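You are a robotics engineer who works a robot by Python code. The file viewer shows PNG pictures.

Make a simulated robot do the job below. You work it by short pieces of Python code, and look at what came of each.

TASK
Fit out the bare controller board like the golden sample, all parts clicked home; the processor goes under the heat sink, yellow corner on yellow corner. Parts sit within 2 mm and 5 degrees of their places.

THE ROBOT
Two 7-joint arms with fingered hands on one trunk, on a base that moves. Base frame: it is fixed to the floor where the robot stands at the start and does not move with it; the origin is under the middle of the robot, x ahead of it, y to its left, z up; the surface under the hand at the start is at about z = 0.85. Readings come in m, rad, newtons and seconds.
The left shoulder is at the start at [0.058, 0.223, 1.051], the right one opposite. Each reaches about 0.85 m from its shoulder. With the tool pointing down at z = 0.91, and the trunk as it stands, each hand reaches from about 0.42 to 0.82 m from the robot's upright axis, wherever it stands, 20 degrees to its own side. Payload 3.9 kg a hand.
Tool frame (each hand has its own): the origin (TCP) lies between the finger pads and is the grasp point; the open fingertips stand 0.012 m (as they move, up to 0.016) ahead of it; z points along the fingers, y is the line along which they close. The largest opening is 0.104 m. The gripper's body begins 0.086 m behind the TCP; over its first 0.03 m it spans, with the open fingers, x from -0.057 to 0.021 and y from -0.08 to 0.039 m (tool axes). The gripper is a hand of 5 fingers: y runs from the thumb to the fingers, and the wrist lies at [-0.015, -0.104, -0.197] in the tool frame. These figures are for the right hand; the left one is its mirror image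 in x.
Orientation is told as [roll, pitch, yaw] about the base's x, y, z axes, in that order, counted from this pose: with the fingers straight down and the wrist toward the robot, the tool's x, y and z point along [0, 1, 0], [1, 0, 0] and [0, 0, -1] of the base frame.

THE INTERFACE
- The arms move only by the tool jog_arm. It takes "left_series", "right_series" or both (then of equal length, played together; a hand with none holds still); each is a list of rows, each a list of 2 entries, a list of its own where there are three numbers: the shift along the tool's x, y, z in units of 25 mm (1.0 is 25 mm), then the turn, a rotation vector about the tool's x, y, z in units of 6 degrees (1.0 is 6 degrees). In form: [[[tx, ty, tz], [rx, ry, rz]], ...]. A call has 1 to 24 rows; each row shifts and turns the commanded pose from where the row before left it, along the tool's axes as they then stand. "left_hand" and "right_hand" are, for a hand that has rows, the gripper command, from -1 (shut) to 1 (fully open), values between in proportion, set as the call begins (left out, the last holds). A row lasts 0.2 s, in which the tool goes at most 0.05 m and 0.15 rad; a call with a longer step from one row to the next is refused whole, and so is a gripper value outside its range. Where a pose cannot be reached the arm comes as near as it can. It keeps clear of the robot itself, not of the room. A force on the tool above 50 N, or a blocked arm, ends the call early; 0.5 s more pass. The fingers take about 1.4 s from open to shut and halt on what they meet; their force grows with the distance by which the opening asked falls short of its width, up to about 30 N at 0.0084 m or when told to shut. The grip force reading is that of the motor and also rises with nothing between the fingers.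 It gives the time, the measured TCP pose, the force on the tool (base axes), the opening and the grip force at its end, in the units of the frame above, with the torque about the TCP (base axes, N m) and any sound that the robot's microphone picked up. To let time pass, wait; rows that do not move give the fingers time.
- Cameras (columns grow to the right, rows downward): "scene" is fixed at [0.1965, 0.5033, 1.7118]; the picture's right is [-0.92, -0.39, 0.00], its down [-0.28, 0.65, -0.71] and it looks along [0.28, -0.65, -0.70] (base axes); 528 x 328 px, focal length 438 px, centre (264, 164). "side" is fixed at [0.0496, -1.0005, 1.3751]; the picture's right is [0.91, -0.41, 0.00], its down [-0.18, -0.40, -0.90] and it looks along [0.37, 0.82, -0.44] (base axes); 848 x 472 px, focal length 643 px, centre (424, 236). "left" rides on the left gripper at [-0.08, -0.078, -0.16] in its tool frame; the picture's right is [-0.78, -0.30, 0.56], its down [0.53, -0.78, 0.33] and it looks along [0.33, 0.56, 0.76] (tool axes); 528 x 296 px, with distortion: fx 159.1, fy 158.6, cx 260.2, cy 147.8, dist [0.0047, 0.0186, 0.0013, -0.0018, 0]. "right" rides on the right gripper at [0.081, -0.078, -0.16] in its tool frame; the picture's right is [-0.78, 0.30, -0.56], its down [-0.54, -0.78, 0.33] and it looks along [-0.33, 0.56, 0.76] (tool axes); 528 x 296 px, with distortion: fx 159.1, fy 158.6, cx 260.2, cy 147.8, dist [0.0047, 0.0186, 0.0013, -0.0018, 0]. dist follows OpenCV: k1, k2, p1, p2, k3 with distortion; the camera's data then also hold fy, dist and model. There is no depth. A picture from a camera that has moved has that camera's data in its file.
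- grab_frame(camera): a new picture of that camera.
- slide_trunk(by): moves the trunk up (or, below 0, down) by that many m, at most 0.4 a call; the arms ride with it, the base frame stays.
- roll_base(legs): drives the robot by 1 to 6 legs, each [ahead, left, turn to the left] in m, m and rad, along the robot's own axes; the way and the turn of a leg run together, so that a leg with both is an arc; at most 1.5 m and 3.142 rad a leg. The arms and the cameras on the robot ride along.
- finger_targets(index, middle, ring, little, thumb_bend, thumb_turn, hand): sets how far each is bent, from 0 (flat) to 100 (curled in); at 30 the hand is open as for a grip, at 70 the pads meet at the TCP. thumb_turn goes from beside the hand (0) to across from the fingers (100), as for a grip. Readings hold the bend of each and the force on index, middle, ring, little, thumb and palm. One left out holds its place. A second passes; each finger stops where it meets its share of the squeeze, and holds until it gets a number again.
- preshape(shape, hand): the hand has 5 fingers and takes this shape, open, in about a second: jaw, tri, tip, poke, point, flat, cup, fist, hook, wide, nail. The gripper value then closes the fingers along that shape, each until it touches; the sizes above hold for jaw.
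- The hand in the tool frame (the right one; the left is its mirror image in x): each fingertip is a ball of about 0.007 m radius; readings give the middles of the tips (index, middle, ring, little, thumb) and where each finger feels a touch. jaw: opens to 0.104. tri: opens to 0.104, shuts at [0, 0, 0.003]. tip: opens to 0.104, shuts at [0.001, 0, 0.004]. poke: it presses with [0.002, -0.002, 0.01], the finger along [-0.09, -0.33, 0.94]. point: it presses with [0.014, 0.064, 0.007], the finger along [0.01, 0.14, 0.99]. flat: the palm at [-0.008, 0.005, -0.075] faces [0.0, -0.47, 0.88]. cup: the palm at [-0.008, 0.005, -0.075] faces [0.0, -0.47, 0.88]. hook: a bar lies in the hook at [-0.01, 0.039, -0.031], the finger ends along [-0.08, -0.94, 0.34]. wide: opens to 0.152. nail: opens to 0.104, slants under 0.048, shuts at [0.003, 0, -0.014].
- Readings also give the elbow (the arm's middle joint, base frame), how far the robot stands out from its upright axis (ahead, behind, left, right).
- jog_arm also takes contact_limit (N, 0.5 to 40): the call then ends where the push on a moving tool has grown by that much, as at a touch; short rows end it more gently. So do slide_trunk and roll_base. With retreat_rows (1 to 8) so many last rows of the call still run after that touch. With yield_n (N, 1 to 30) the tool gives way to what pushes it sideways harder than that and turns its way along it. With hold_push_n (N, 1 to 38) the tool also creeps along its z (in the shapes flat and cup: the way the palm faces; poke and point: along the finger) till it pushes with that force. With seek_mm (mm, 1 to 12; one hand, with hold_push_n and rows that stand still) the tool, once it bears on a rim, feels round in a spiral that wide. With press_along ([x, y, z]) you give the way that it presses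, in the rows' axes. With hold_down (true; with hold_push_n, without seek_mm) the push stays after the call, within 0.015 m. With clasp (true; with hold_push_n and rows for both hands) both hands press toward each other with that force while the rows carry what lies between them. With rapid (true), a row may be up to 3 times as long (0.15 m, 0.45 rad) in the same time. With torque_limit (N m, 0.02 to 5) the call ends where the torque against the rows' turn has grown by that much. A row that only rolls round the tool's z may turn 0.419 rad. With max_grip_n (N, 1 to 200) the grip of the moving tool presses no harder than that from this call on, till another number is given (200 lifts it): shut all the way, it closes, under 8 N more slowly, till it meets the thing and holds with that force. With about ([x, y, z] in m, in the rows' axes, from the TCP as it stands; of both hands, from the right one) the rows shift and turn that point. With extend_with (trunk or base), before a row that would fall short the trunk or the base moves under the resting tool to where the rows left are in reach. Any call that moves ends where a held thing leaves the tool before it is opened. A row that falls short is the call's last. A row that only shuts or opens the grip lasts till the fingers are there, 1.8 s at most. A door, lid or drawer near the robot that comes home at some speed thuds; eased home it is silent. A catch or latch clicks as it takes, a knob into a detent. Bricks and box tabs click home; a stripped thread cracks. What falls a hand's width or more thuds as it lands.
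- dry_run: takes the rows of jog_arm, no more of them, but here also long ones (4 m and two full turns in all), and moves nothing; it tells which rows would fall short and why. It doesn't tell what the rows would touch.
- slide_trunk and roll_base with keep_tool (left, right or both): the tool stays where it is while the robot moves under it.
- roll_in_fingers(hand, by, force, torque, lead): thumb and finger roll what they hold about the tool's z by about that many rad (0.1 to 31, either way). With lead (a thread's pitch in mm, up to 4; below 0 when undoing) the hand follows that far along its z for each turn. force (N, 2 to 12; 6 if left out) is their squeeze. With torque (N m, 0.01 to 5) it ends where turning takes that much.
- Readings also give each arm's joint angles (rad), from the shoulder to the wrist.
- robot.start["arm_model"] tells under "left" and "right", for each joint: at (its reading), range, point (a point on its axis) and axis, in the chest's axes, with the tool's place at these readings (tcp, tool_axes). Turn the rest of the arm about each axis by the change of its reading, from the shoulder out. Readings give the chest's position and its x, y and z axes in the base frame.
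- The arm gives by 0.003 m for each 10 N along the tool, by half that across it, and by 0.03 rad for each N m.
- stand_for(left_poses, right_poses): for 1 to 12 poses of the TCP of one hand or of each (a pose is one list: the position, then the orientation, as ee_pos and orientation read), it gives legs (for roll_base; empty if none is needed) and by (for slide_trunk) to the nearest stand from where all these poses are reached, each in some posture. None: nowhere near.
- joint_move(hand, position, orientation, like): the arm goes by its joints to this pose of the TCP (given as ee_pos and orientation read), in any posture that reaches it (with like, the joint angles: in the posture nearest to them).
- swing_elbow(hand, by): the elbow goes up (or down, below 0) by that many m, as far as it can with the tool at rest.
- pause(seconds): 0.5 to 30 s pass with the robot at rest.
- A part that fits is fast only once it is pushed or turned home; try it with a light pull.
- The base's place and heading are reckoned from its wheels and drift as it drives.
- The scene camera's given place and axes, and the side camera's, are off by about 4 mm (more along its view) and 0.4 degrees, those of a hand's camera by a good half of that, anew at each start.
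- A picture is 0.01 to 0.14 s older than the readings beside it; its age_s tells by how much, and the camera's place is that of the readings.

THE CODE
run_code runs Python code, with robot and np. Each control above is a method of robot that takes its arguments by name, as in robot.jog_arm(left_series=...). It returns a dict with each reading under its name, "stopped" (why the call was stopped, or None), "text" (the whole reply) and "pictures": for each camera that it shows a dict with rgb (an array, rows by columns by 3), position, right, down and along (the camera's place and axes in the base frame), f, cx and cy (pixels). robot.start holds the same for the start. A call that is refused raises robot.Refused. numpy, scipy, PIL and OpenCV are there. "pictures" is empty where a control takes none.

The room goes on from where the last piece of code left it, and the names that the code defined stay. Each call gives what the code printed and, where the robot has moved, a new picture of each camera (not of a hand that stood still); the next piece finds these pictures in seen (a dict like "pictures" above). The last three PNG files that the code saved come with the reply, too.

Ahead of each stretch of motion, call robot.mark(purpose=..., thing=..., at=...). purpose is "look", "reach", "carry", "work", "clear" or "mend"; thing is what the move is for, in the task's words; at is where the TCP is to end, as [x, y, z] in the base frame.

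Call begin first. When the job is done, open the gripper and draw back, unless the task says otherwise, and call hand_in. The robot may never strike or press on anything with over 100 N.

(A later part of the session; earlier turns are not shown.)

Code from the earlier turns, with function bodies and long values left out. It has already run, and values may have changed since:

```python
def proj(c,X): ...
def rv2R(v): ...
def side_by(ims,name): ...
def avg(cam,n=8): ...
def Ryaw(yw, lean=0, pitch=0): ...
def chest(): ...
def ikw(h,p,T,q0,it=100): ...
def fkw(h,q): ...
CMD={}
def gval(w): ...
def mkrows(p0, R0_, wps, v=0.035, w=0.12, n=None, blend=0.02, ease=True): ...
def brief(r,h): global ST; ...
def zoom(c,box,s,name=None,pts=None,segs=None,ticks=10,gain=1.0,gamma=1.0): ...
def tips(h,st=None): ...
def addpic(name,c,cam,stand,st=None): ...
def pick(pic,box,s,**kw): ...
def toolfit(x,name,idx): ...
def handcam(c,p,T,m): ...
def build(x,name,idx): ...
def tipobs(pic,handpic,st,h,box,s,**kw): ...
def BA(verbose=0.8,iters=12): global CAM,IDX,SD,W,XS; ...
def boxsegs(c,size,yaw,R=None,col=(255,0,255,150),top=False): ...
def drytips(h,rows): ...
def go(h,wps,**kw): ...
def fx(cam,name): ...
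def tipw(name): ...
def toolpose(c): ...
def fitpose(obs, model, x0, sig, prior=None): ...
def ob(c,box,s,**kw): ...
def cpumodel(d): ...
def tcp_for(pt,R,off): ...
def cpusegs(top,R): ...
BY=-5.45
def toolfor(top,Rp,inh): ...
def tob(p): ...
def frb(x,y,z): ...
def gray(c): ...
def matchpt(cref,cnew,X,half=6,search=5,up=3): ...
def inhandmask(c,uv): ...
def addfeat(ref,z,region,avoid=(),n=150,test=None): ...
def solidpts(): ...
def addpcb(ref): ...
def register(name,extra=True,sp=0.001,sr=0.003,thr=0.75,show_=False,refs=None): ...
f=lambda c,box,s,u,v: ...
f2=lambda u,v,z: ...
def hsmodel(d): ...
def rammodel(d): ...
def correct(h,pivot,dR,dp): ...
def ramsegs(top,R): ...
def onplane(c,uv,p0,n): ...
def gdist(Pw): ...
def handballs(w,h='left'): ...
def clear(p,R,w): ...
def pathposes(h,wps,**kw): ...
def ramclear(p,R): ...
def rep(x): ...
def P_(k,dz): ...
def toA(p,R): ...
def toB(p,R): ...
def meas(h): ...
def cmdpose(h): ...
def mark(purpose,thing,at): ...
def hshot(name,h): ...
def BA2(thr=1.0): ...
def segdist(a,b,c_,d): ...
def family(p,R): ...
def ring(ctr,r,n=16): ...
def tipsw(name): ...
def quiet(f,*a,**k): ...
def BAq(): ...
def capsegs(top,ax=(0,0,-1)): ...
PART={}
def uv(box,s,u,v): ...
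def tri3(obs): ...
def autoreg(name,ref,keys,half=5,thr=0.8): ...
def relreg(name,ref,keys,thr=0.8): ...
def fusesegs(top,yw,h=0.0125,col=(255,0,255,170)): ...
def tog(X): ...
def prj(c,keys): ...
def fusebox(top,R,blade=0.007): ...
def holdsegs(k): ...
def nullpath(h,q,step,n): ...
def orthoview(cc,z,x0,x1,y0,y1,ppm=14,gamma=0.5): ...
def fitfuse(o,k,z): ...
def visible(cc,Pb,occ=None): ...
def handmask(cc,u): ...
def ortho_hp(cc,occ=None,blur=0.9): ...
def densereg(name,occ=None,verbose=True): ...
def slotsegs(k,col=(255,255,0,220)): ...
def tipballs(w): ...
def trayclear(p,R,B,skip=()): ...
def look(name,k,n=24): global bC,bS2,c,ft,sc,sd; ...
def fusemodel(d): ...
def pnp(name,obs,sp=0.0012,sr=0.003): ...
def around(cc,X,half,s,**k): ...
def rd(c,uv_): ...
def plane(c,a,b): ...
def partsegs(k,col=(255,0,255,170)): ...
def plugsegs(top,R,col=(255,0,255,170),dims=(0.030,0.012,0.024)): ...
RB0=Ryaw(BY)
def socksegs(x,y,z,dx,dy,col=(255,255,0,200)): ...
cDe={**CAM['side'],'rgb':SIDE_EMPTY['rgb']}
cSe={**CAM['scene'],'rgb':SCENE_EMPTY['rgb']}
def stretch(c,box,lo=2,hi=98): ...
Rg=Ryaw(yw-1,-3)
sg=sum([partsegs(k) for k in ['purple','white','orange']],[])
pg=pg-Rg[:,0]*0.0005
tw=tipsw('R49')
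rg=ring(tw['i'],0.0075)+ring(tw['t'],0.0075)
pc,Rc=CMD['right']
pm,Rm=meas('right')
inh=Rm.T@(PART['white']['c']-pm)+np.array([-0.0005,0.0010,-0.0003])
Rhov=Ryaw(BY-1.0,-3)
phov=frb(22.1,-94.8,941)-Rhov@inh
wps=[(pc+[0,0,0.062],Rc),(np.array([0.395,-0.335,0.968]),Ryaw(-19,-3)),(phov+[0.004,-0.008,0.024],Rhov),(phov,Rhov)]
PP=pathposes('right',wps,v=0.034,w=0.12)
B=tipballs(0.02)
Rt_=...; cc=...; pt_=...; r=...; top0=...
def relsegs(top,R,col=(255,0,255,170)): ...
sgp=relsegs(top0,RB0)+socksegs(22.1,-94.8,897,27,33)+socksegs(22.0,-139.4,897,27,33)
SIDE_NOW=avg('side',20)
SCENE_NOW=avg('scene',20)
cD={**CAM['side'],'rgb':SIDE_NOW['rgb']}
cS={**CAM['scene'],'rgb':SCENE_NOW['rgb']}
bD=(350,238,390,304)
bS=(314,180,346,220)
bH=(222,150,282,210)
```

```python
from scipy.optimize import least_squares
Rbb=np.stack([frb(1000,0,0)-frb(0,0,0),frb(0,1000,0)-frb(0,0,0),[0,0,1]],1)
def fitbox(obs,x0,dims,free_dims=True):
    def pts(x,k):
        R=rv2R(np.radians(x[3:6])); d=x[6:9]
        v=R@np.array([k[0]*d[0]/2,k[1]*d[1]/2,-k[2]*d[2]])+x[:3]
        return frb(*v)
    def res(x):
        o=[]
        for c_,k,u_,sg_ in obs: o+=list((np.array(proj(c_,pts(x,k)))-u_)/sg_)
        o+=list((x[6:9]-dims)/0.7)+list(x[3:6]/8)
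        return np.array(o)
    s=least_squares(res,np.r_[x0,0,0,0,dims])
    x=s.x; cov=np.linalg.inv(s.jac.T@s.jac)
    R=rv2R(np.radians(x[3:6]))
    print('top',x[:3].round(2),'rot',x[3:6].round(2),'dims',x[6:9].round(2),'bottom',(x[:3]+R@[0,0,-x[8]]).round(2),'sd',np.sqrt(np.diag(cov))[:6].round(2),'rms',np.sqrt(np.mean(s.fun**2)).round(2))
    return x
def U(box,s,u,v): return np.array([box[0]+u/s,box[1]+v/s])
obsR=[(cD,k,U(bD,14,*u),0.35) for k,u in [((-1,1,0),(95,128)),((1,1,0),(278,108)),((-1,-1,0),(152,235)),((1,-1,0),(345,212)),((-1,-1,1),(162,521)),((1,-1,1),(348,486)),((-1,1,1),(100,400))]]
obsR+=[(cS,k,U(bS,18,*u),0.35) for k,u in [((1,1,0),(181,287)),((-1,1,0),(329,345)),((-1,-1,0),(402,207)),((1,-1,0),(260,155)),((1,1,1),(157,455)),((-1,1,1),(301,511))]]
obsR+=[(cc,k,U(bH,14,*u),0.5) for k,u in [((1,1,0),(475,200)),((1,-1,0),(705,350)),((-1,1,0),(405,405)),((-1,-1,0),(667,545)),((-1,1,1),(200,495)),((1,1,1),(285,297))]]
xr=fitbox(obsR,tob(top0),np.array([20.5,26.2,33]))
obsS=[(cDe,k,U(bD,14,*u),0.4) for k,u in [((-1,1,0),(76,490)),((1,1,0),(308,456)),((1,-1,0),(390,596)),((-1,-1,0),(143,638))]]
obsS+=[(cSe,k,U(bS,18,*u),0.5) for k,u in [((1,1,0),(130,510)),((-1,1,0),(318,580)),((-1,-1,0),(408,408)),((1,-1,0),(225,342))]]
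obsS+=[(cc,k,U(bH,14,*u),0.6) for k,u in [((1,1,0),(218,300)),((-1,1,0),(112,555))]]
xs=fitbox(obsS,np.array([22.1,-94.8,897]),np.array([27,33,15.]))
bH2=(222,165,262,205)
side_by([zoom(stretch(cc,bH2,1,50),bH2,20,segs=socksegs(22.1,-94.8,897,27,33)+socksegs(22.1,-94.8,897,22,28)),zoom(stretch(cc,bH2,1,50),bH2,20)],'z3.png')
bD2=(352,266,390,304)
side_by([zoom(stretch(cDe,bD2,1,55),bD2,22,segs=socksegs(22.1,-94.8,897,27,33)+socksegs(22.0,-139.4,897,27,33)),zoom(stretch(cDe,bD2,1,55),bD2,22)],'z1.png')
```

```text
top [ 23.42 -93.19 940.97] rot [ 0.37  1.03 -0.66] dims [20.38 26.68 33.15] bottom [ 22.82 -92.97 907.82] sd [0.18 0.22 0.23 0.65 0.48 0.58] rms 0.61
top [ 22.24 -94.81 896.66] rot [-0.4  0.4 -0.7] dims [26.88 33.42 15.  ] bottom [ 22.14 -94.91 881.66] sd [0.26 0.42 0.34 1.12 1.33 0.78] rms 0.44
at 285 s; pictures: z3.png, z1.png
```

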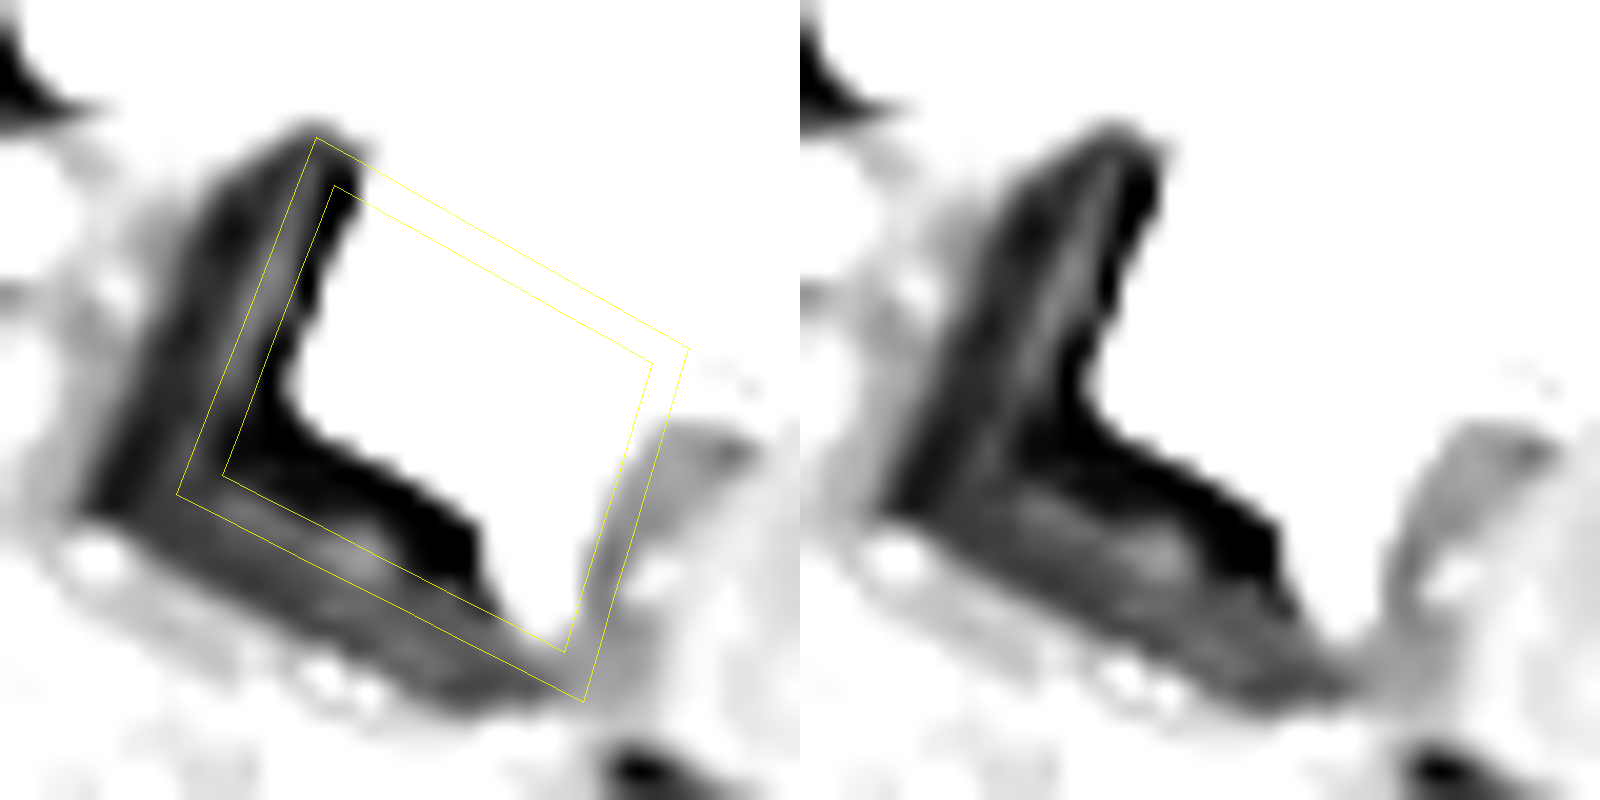

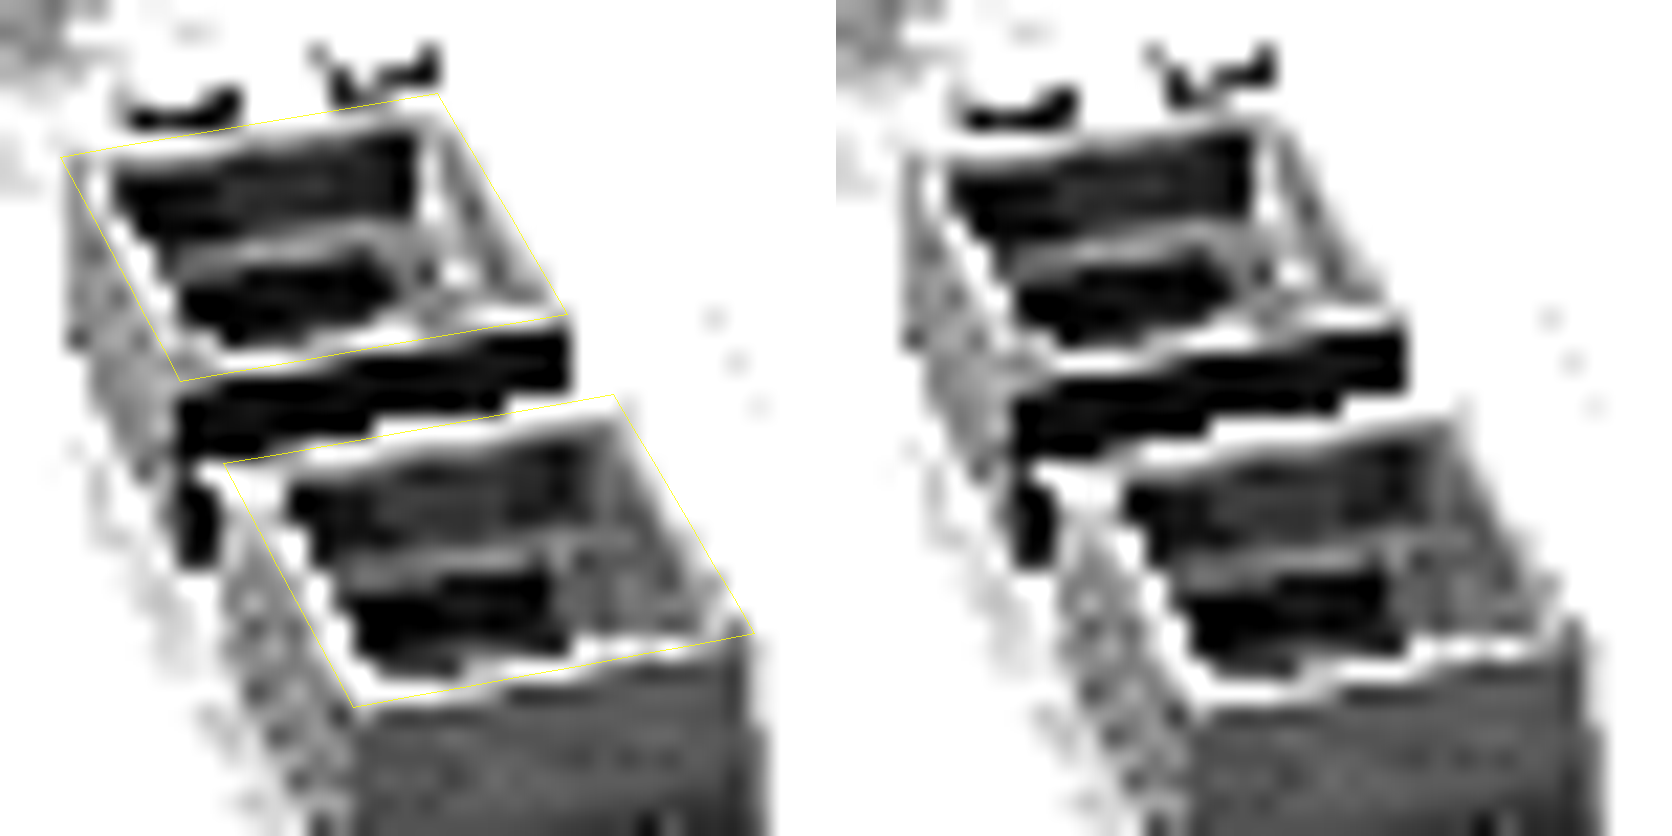

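```python
def adjust(x,target,dz,frac=1.0):
    R=rv2R(np.radians(x[3:6])); bot=x[:3]+R@[0,0,-x[8]]
    dR=rv2R(Rbb@(-np.radians(x[3:6])*frac))
    piv=frb(*bot); pc,Rc=CMD['right']
    dp=Rbb@np.array([target[0]-bot[0],target[1]-bot[1],dz])/1000
    return piv+dR@(pc-piv)+dp, dR@Rc
# relay pose in the tool frame, for later predictions
RelR=Rt_.T@Rbb@rv2R(np.radians(xr[3:6])); RelP=Rt_.T@(frb(*xr[:3])-pt_); print(RelP*1000)
p1,R1_=adjust(xr,(22.15,-94.6),-8.5,0.9)
r=go('right',[(p1+[0,0,0.004],R1_),(p1,R1_)],v=0.0025,blend=0.002,contact_limit=5,still=1)
hshot('R51','right')
cc=densereg('R51'); pt_,Rt_=cc['tool']
def relnow(pt_,Rt_):
    top=pt_+Rt_@RelP; R=Rt_@RelR
    from scipy.spatial.transform import Rotation as Ro
    print('pred top',tob(top),'bottom',tob(top-R[:,2]*0.0331),'rot',np.degrees(Ro.from_matrix(Rbb.T@R).as_rotvec()).round(2))
    return boxsegs(top-R[:,2]*0.01655,(0.0204,0.0266,0.0331),0,R=R,col=(255,0,255,170))
sgp=relnow(pt_,Rt_)+socksegs(22.15,-94.8,897,27,33)+socksegs(22.15,-94.8,897,22,28)
cD=fx('side','R51'); cS=fx('scene','R51')
bD=(350,244,390,294)
side_by([zoom(cD,bD,16,segs=sgp,gamma=0.6),zoom(cD,bD,16,gamma=0.6)],'z1.png')
side_by([zoom(cS,bS,18,segs=sgp,gamma=0.6),zoom(cS,bS,18,gamma=0.6)],'z2.png')
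side_by([zoom(cc,bH,14,segs=sgp,gamma=0.6),zoom(cc,bH,14,gamma=0.6)],'z3.png')
```

```text
[-1.1864  0.4088 -5.4189]
stopped: None | t: 286.9 | ee_pos: [0.3122, -0.1942, 0.9272] | orientation: [-0.005, -0.07, -0.091] | contact_force: [-0.7, 0.2, 0.2] | moment: [0.01, 0.04, 0.02] | gripper_width: 0.0162 | gripper_force: 14.6 | bend: [64.0, 100.0, 100.0, 100.0, 64.0, 100.0] | finger forces: [14.0, 0.0, 0.0, 0.0, 14.1, 0.0] | fingertips: [[-0.0006, 0.0146, 0.0043], [-0.0094, -0.0025, -0.058], [-0.0259, -0.004, -0.0657], [-0.0367, -0.0046, -0.0705], [-0.0005, -0.0151, 0.0032]] | touch: [[-0.0001, 0.011, 0.0031], -, -, -, [0.0011, -0.0096, 0.0032]] | joint angles: [2.208, 0.374, -1.944, 1.724, 1.295, -1.564, 1.925] | right joints allow a turn about the tool's z of: [1.745, -3.316]
  miss mm [1.7 0.1 0.5] deg [ 0.03 -0.08 -0.19] rows 7
pnp R51 41 median px 0.33 tool-cmd [0.8 1.2 0.8] mrad [-0.2  0.8  1.2]
pred top [ 22.5 -95.1 933. ] bottom [ 22.5 -95.  899.9] rot [ 0.23 -0.01 -0.29]
at 287 s; pictures: scene, right, side, z1.png, z2.png, z3.png
```

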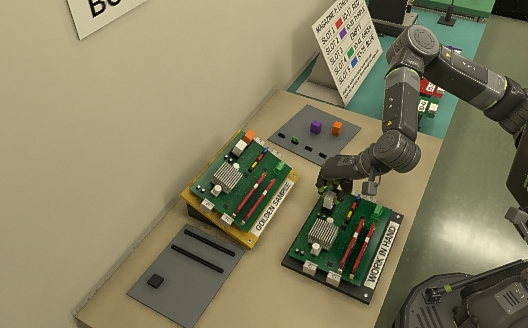

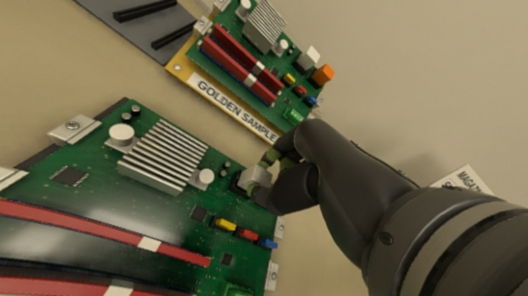

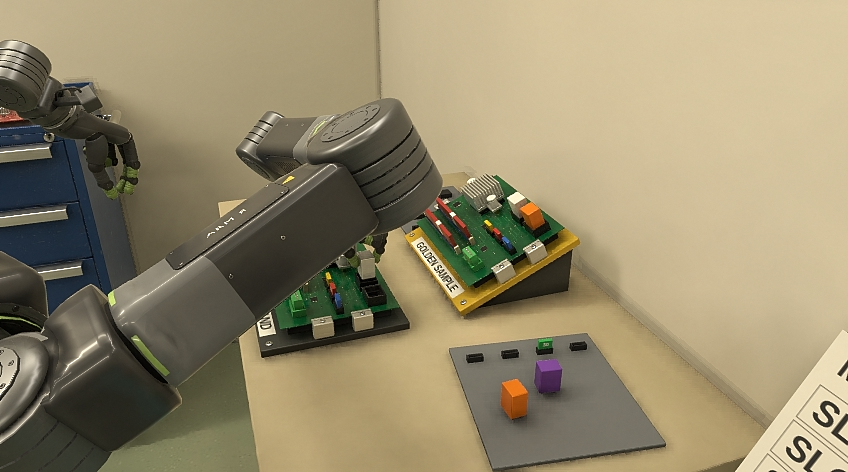

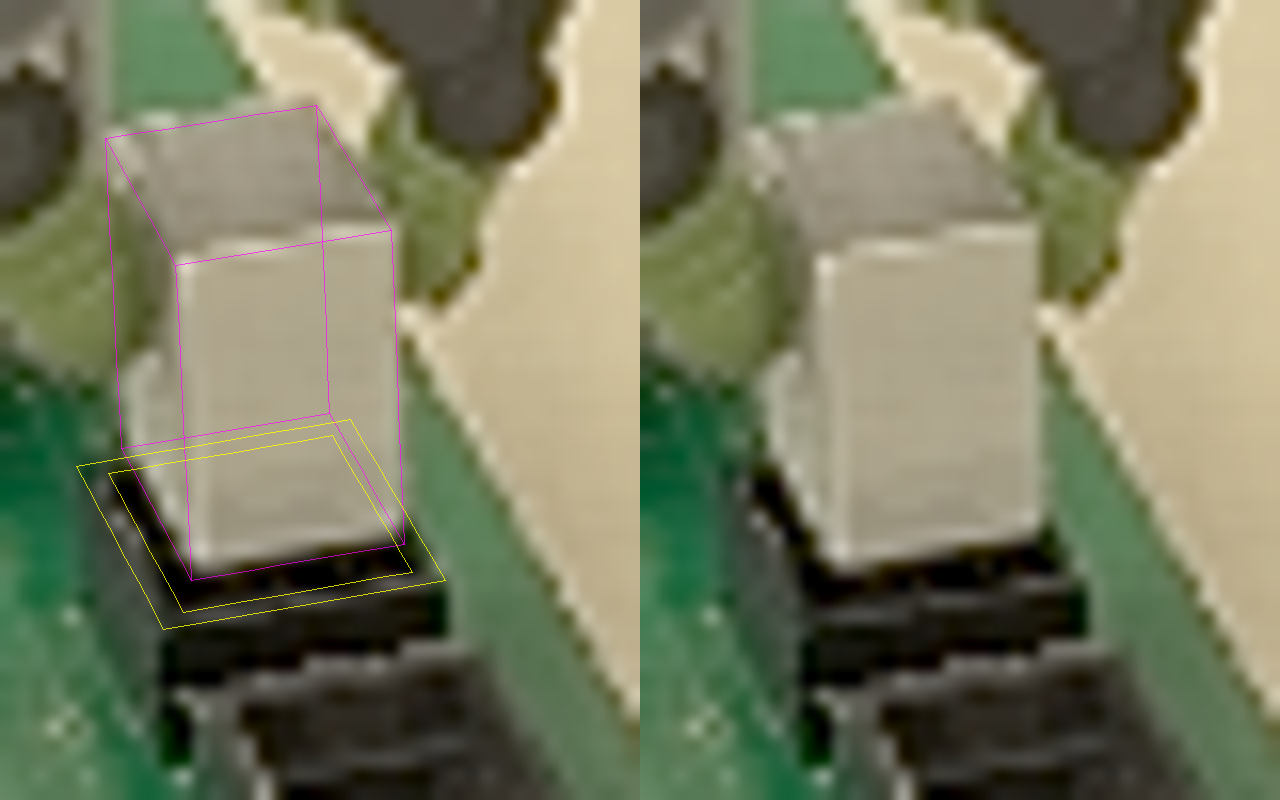

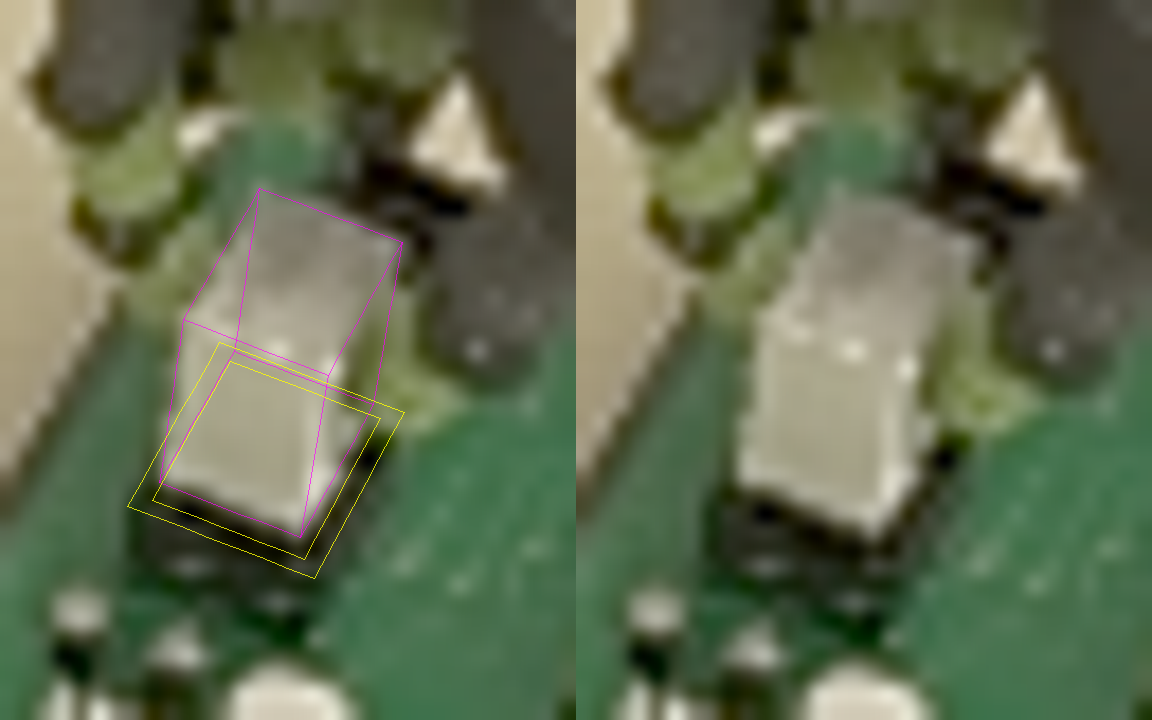

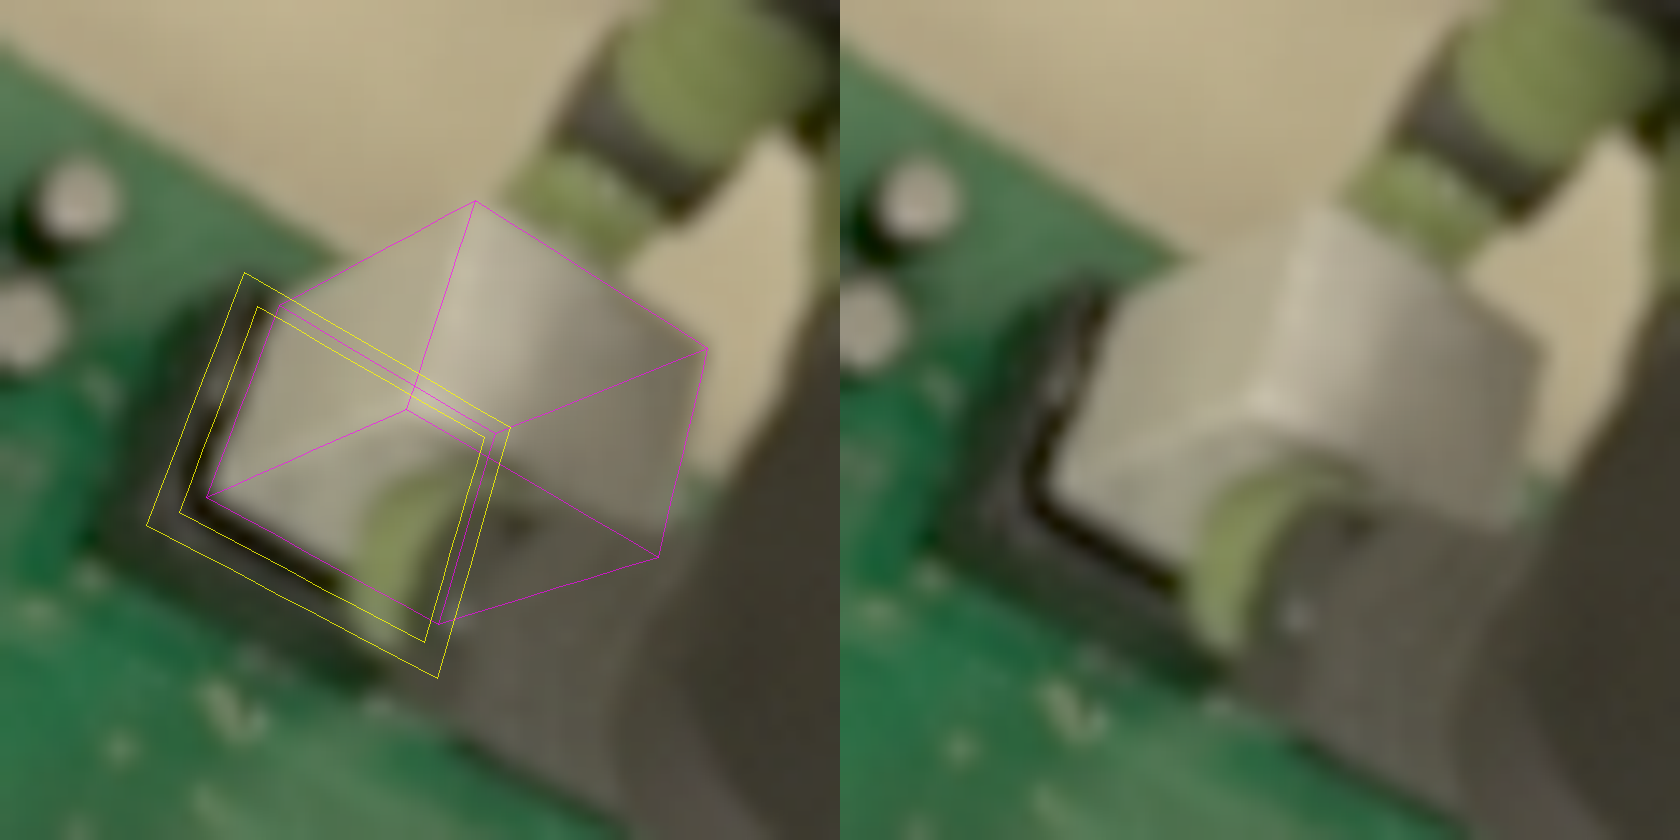

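```python
pc,Rc=CMD['right']
p1=pc+Rbb@np.array([-0.0004,0,0])
r=go('right',[(p1-[0,0,0.002],Rc),(p1-[0,0,0.0105],Rc)],v=0.002,blend=0.001,contact_limit=6,still=1)
print(r.get('heard'),meas('right')[0],CMD['right'][0])
if r['stopped'] is None:
    pc,Rc=CMD['right']
    mark('work','white relay',pc-[0,0,0.002])
    r=go('right',[(pc-[0,0,0.009],Rc)],v=0.0015,contact_limit=11,still=2)
    print(r.get('heard'),meas('right')[0],CMD['right'][0])
hshot('R52','right')
cc=densereg('R52'); pt_,Rt_=cc['tool']
sgp=relnow(pt_,Rt_)+socksegs(22.15,-94.8,897,27,33)
cD=fx('side','R52')
side_by([zoom(cD,bD,14,segs=sgp,gamma=0.6),zoom(cD,bD,14,gamma=0.6),zoom(cc,bH,12,segs=sgp,gamma=0.6)],'z1.png')
```

```text
stopped: stopped in row 6 (right hand): the force on the tool changed by as much as was asked; the commanded pose now lies on the row's line, as far along as the tool got | t: 288.7 | ee_pos: [0.3105, -0.1942, 0.923] | orientation: [-0.006, -0.068, -0.09] | contact_force: [-0.3, 0.8, -0.4] | moment: [-0.03, 0.05, 0.01] | gripper_width: 0.0161 | gripper_force: 14.6 | bend: [64.0, 100.0, 100.0, 100.0, 64.0, 100.0] | finger forces: [13.4, 0.0, 0.1, 0.1, 14.5, 0.0] | fingertips: [[-0.0006, 0.0146, 0.0043], [-0.0094, -0.0025, -0.058], [-0.0259, -0.004, -0.0657], [-0.0367, -0.0046, -0.0705], [-0.0005, -0.0151, 0.0032]] | touch: [[0.0, 0.0111, 0.003], -, -, -, [0.0001, -0.0104, 0.0029]] | joint angles: [2.208, 0.372, -1.957, 1.726, 1.295, -1.553, 1.93] | right joints allow a turn about the tool's z of: [1.745, -3.491] | stopped in row 6 (right hand): the force on the tool changed by as much as was asked; the commanded pose now lies on the row's line, as far along as the tool got
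  miss mm [0.4 0.  6.8] deg [-0.02  0.04 -0.14] rows 9
  cmd now [ 0.3147 -0.1969  0.923 ] [-0.3  -3.95 -5.87]
None [ 0.3142 -0.1975  0.923 ] [ 0.3147 -0.1969  0.923 ]
pnp R52 38 median px 0.35 tool-cmd [0.2 0.5 0.6] mrad [-0.   1.   0.7]
pred top [ 22.4 -95.  929.1] bottom [ 22.4 -94.9 896. ] rot [ 0.19  0.06 -0.26]
at 289 s; pictures: scene, right, side, z1.png
```

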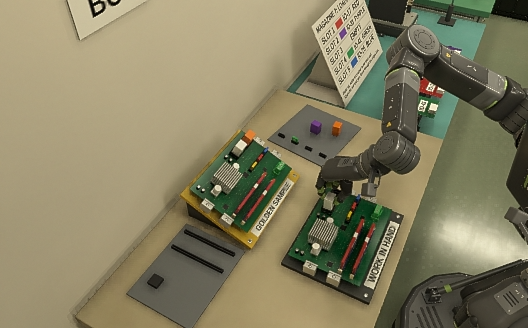

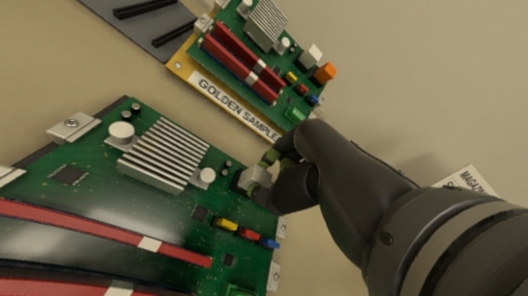

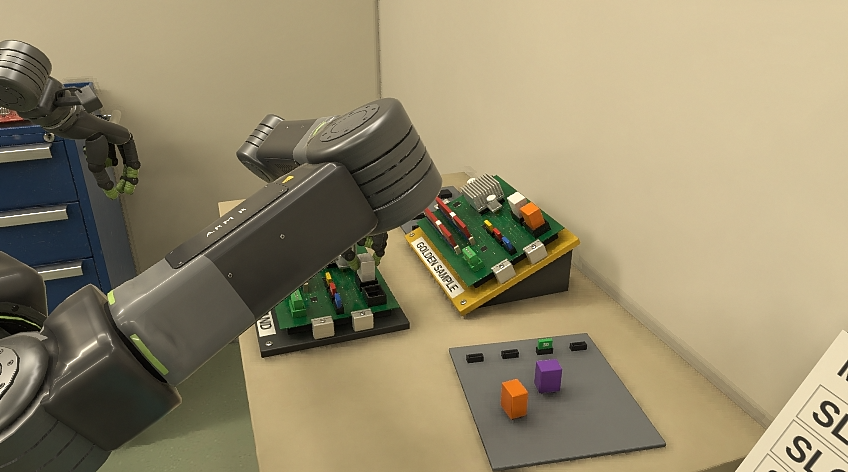

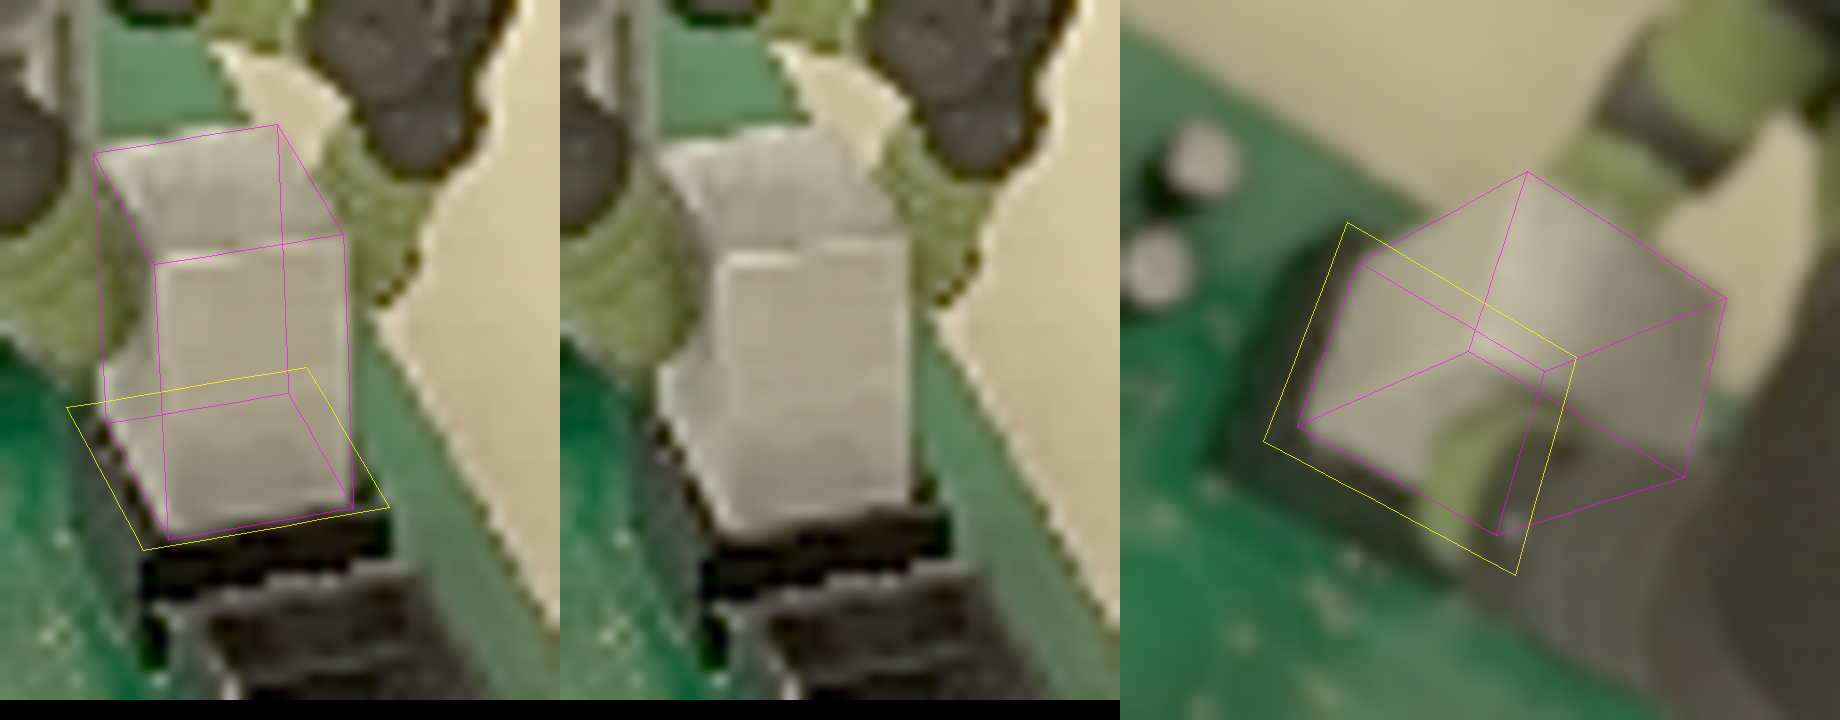

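```python
SIDE_NOW=avg('side',24); SCENE_NOW=avg('scene',24); HN=avg('right',24)
cD={**CAM['side'],'rgb':SIDE_NOW['rgb']}; cS={**CAM['scene'],'rgb':SCENE_NOW['rgb']}; cH={**cc,'rgb':HN['rgb']}
so=socksegs(22.15,-94.8,896.8,27,33.2)
def gam(c,g=0.4):
    return {**c,'rgb':(255*(np.asarray(c['rgb'])/255.)**g).astype(np.uint8)}
bD3=(352,266,382,290); bH3=(226,162,258,200); bS3=(318,194,340,218)
side_by([zoom(gam(cD,0.5),bD3,28,segs=so),zoom(gam(cDe,0.5),bD3,28,segs=so)],'z1.png')
side_by([zoom(gam(cH,0.5),bH3,26,segs=so),zoom(gam(cH,0.5),bH3,26)],'z2.png')
side_by([zoom(gam(cS,0.5),bS3,34,segs=so),zoom(gam(cSe,0.5),bS3,34,segs=so)],'z3.png')
g=np.asarray(cD['rgb']).astype(float)@np.array([0.3,0.59,0.11])
print('   ',np.arange(354,380))
for v_ in range(268,288): print(v_,g[v_,354:380].round(0).astype(int))
```

```text
[354 355 356 357 358 359 360 361 362 363 364 365 366 367 368 369 370 371 372 373 374 375 376 377 378 379]
268 [ 75  68  65  54  35  79  84 125 125 122 122 120 120 119 119 119 119 118 118 118 131  56  57 128 164 138]
269 [ 81  70  59  51  88  99  84 127 125 118 119 119 116 117 117 117 118 116 115 117 125  58  62  58 136 147]
270 [ 48  47  41 142 117  97 104 111 126 121 121 121 119 118 119 119 119 117 122 124 125  58  69  67  66 175]
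271 [ 58  34  35 137 101  95 105 112 129 117 116 118 117 116 118 116 121 122 124 125 127  61  68  68  61 109]
272 [ 27  26  27 131 112  99 102 110 127 119 122 119 121 119 120 120 120 111 111 113 125  62  66  67  65  58]
273 [ 35  15  22 113 118 103 103 112 127 121 120 116 111 109 110 109 109 111 111 110 114  61  67  67  68  61]
274 [ 38  19  36  21 144 114 115 120 113 114 114 112 113 112 111 110 111 109 110 110 113  61  66  67  68  70]
275 [ 33  26  19   7 100 121 122 117 110 101 101 107 108 108  98  97  96 107 107 108 113  43  69  65  67  67]
276 [ 33  28  25  52  17 134 119 116 102  97  95  96  97  95  94  95  94  92 103 102 110  43  72  64  66  64]
277 [ 42  27  23  28  34 103 127 117  98  92  93  94  94  94  93  92  92  91  97  99  99  34  51  68  62  66]
278 [ 47  29  29  29  25  20 136 121  94  85  87  88  91  90  89  88  88  80  88  89  97  28  15  72  68  68]
279 [ 51  27  29  25  35   2  80 130  93  85  88  90  90  89  88  89  92  92 105 102  98   7  14  80  70  62]
280 [ 55  29  28  34  34  15  18 147  95  81  85  91 100 100  97  84  71  55  27  30  32  30  30  27  71  65]
281 [ 56  19  30  34  27  35   7  80 108  80  68  56  39  26  20  21  18  11   7   6   2   1   2   3  65  61]
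282 [96 44 29 28 34 29 18 12 31 34 29 15 11  1  2  1  3  3  5  6  5  5  4  3 62 60]
283 [52 52 26 28 32 38 19  0  0  0  0  1  3  4  6  3  3  4  4  4  3  3  1  4 56 60]
284 [49 56 29 27 29 32  1  3  3  4  4  2  4  3  1  1  1  1  0  2  1 55 65 67 75 56]
285 [57 51 48 26 29 36  1  2  3  3  1  0  1  0  1 52 59 65 44 74 40 38 29 24 25 23]
286 [45 43 56 34 26 20  0  2  0  0 14 26 63 45 44 38 32 26 33 31 23 14  7  3  7 21]
287 [51 48 38 45 21 34 11 63 40 40 39 30 29 30 22 19 10  7 10 12 13  9 10  6  9 19]
at 289 s; pictures: z1.png, z2.png, z3.png
```

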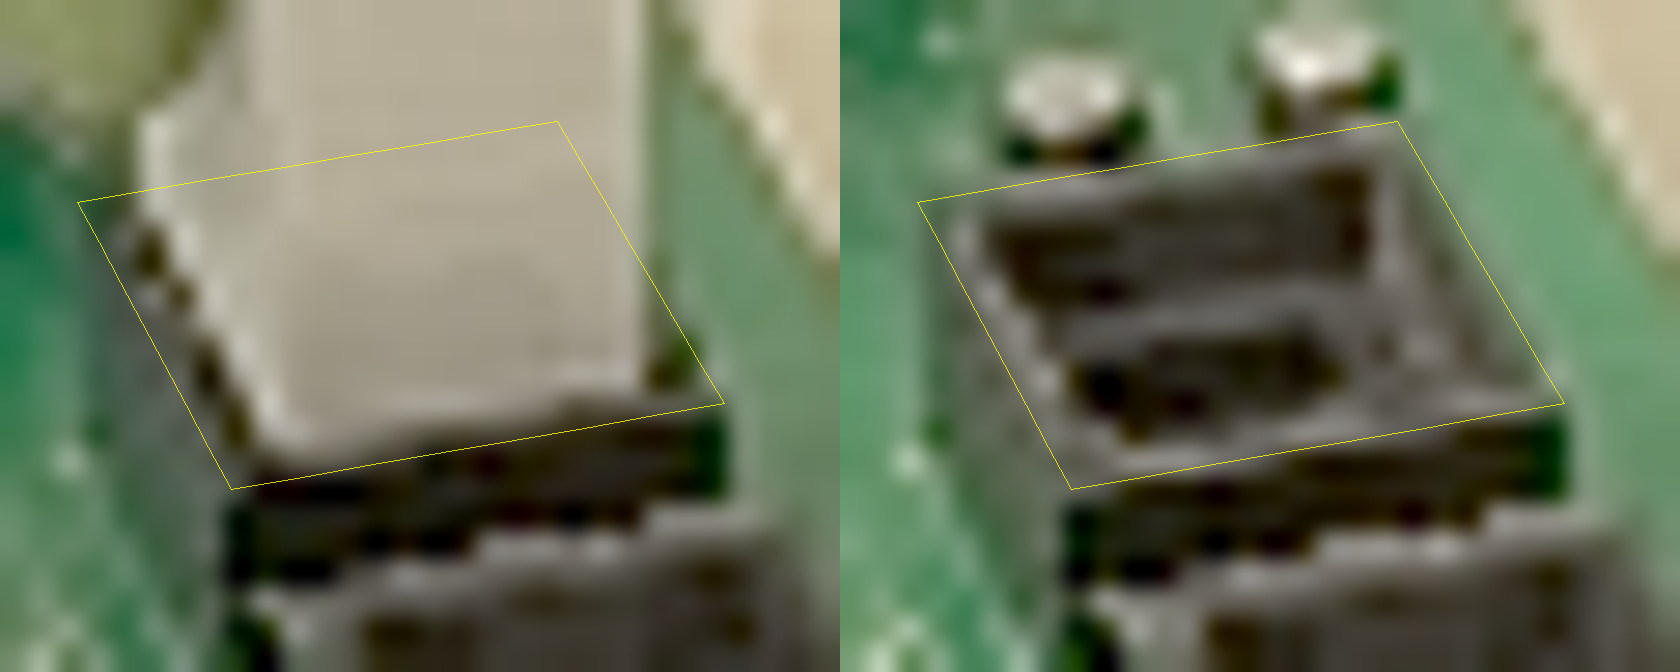

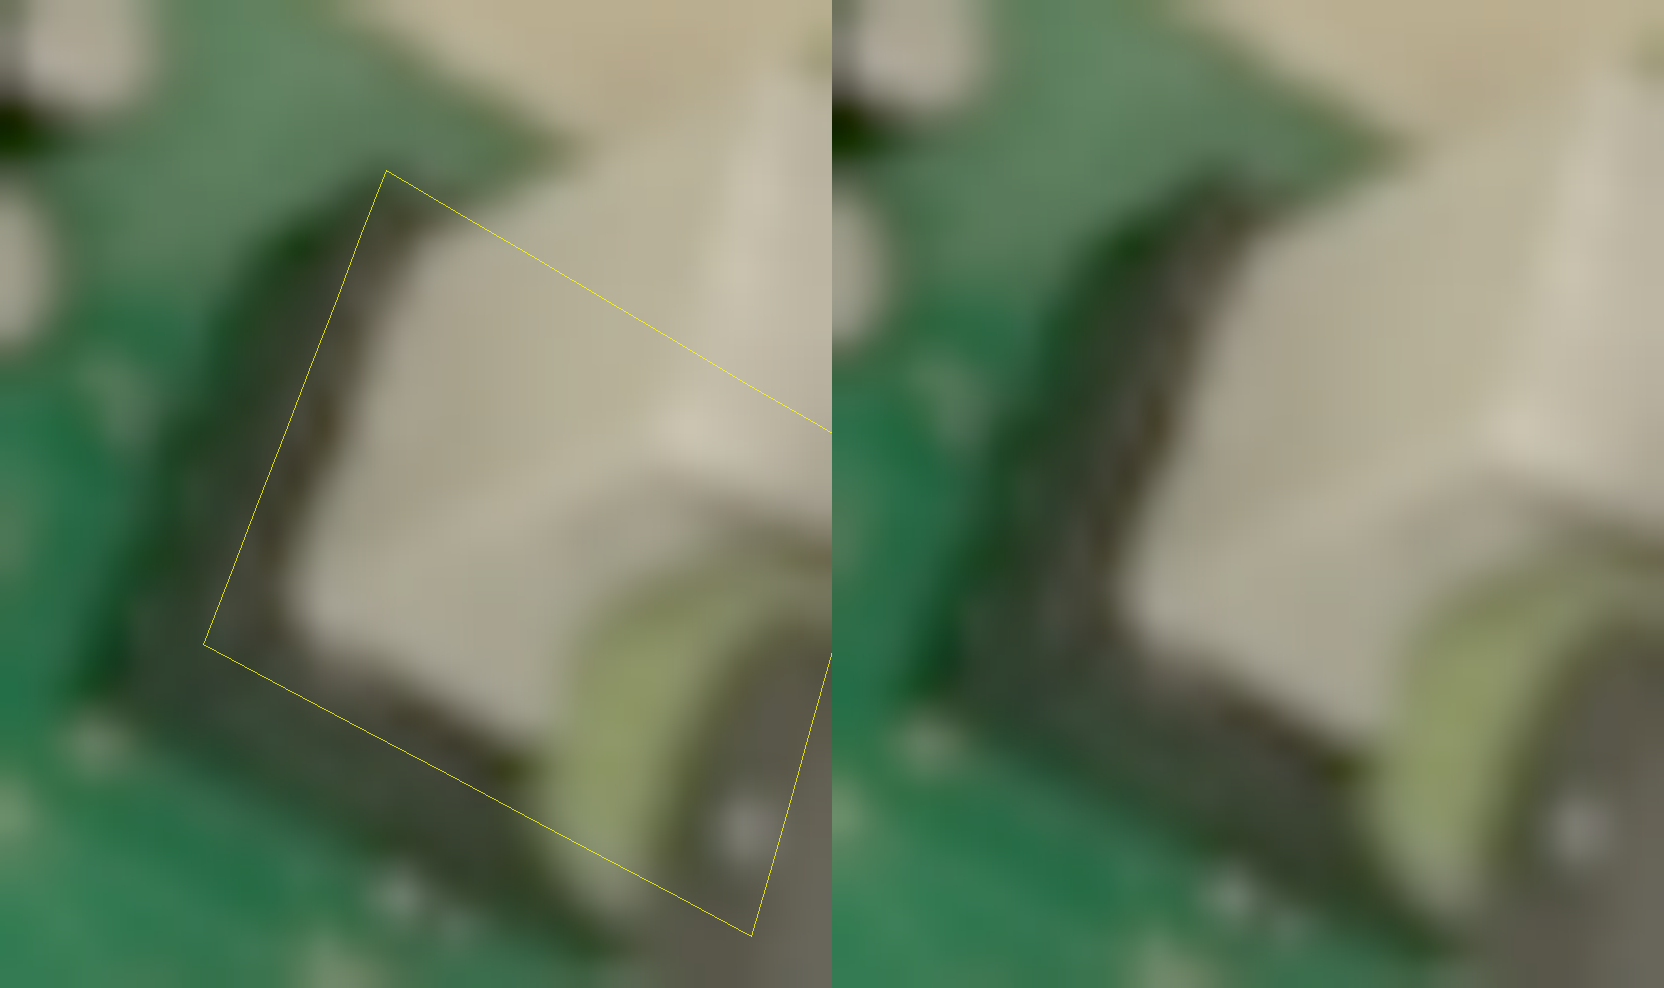

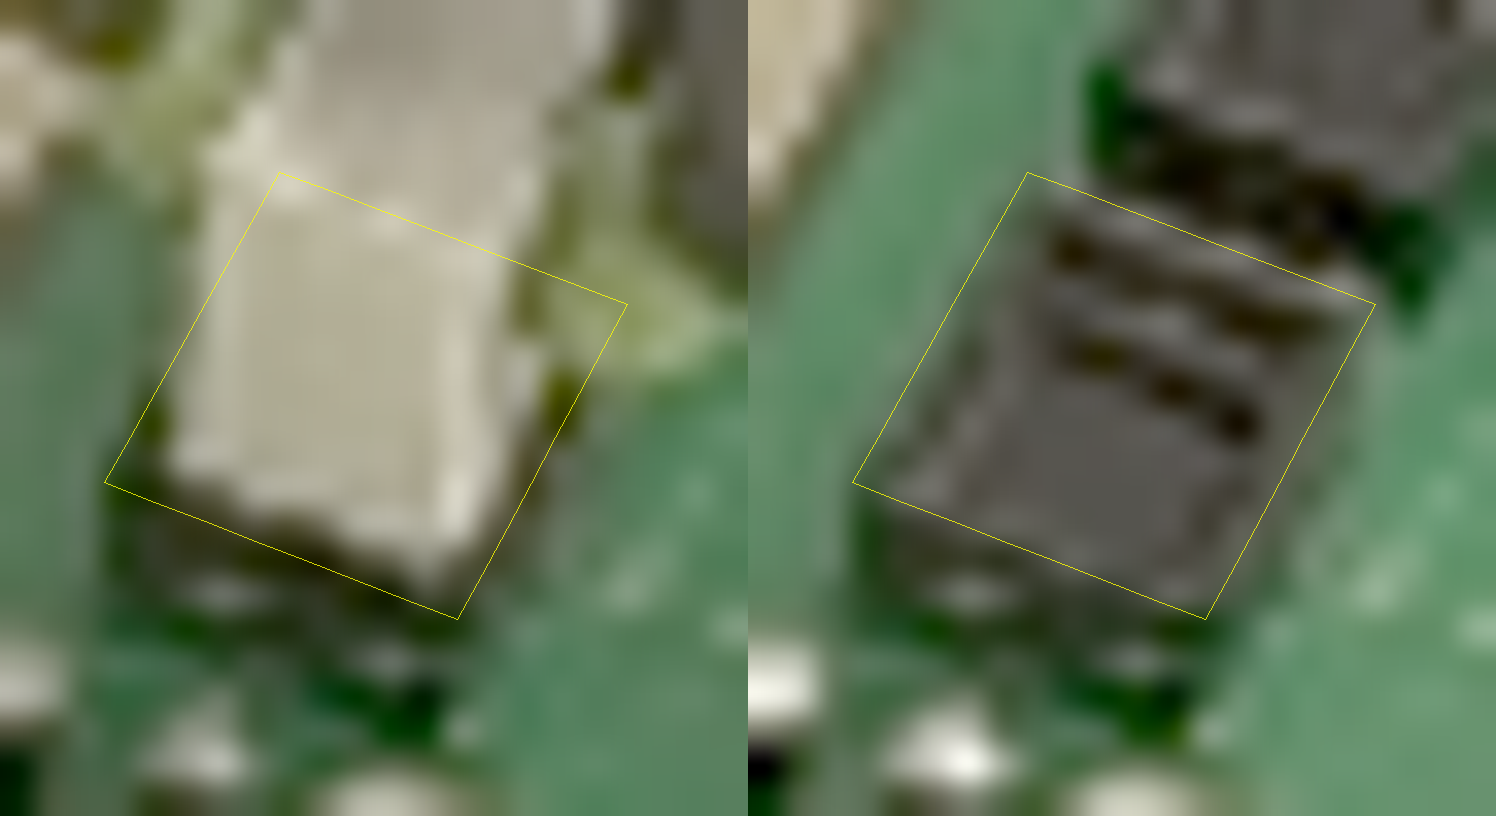

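```python
def favg(n=30):
    F=[];M=[]
    for i in range(n):
        r_=robot.grab_frame(camera='right')
        if 'right_moment' not in r_: print(r_.keys(), r_['text']); return
        F.append(r_['right_contact_force']); M.append(r_['right_moment'])
    F=np.array(F);M=np.array(M)
    return F.mean(0),M.mean(0),F.std(0),M.std(0)
F0=favg(); print(F0)
```

```text
dict_keys(['stopped', 'text', 'taken', 'pictures']) taken
None
at 289 s; pictures: none, as the robot has not moved
```

```python
pc,Rc=CMD['right']
mark('work','white relay',pc-[0,0,0.006])
r=go('right',[(pc-[0,0,0.0045],Rc)],v=0.0012,contact_limit=14,still=3)
print(r.get('heard'),meas('right')[0],CMD['right'][0])
hshot('R53','right')
cc=densereg('R53'); pt_,Rt_=cc['tool']
sgp=relnow(pt_,Rt_)+socksegs(22.15,-94.8,897,27,33)
cD=fx('side','R53')
side_by([zoom(cD,bD,14,segs=sgp,gamma=0.6),zoom(cD,bD,14,gamma=0.6),zoom(cc,bH,12,segs=sgp,gamma=0.6)],'z1.png')
```

```text
stopped: None | t: 290.6 | ee_pos: [0.3103, -0.1921, 0.9222] | orientation: [-0.003, -0.072, -0.089] | contact_force: [-2.4, -0.5, 5.1] | mean force: [-2.03, -0.39, 5.35] | moment: [-0.02, 0.06, 0.02] | gripper_width: 0.0161 | gripper_force: 15.1 | bend: [64.0, 100.0, 100.0, 100.0, 64.0, 100.0] | finger forces: [13.6, 0.1, 0.0, 0.0, 15.6, 0.1] | fingertips: [[-0.0006, 0.0146, 0.0043], [-0.0094, -0.0025, -0.058], [-0.0259, -0.004, -0.0657], [-0.0367, -0.0046, -0.0705], [-0.0005, -0.0151, 0.0032]] | touch: [[-0.0001, 0.0111, 0.0028], -, -, -, [-0.0002, -0.0096, 0.0029]] | joint angles: [2.203, 0.37, -1.957, 1.724, 1.29, -1.552, 1.932] | right joints allow a turn about the tool's z of: [1.745, -3.491]
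  miss mm [-0.7  1.5  3.7] deg [ 0.11 -0.19 -0.04] rows 9
None [ 0.314  -0.1954  0.9222] [ 0.3147 -0.1969  0.9185]
pnp R53 37 median px 0.4 tool-cmd [0.2 1.1 4.7] mrad [-0.1  0.7  0.8]
pred top [ 22.3 -94.5 928.6] bottom [ 22.4 -94.3 895.5] rot [ 0.32 -0.11 -0.22]
at 291 s; pictures: scene, side, z1.png
```

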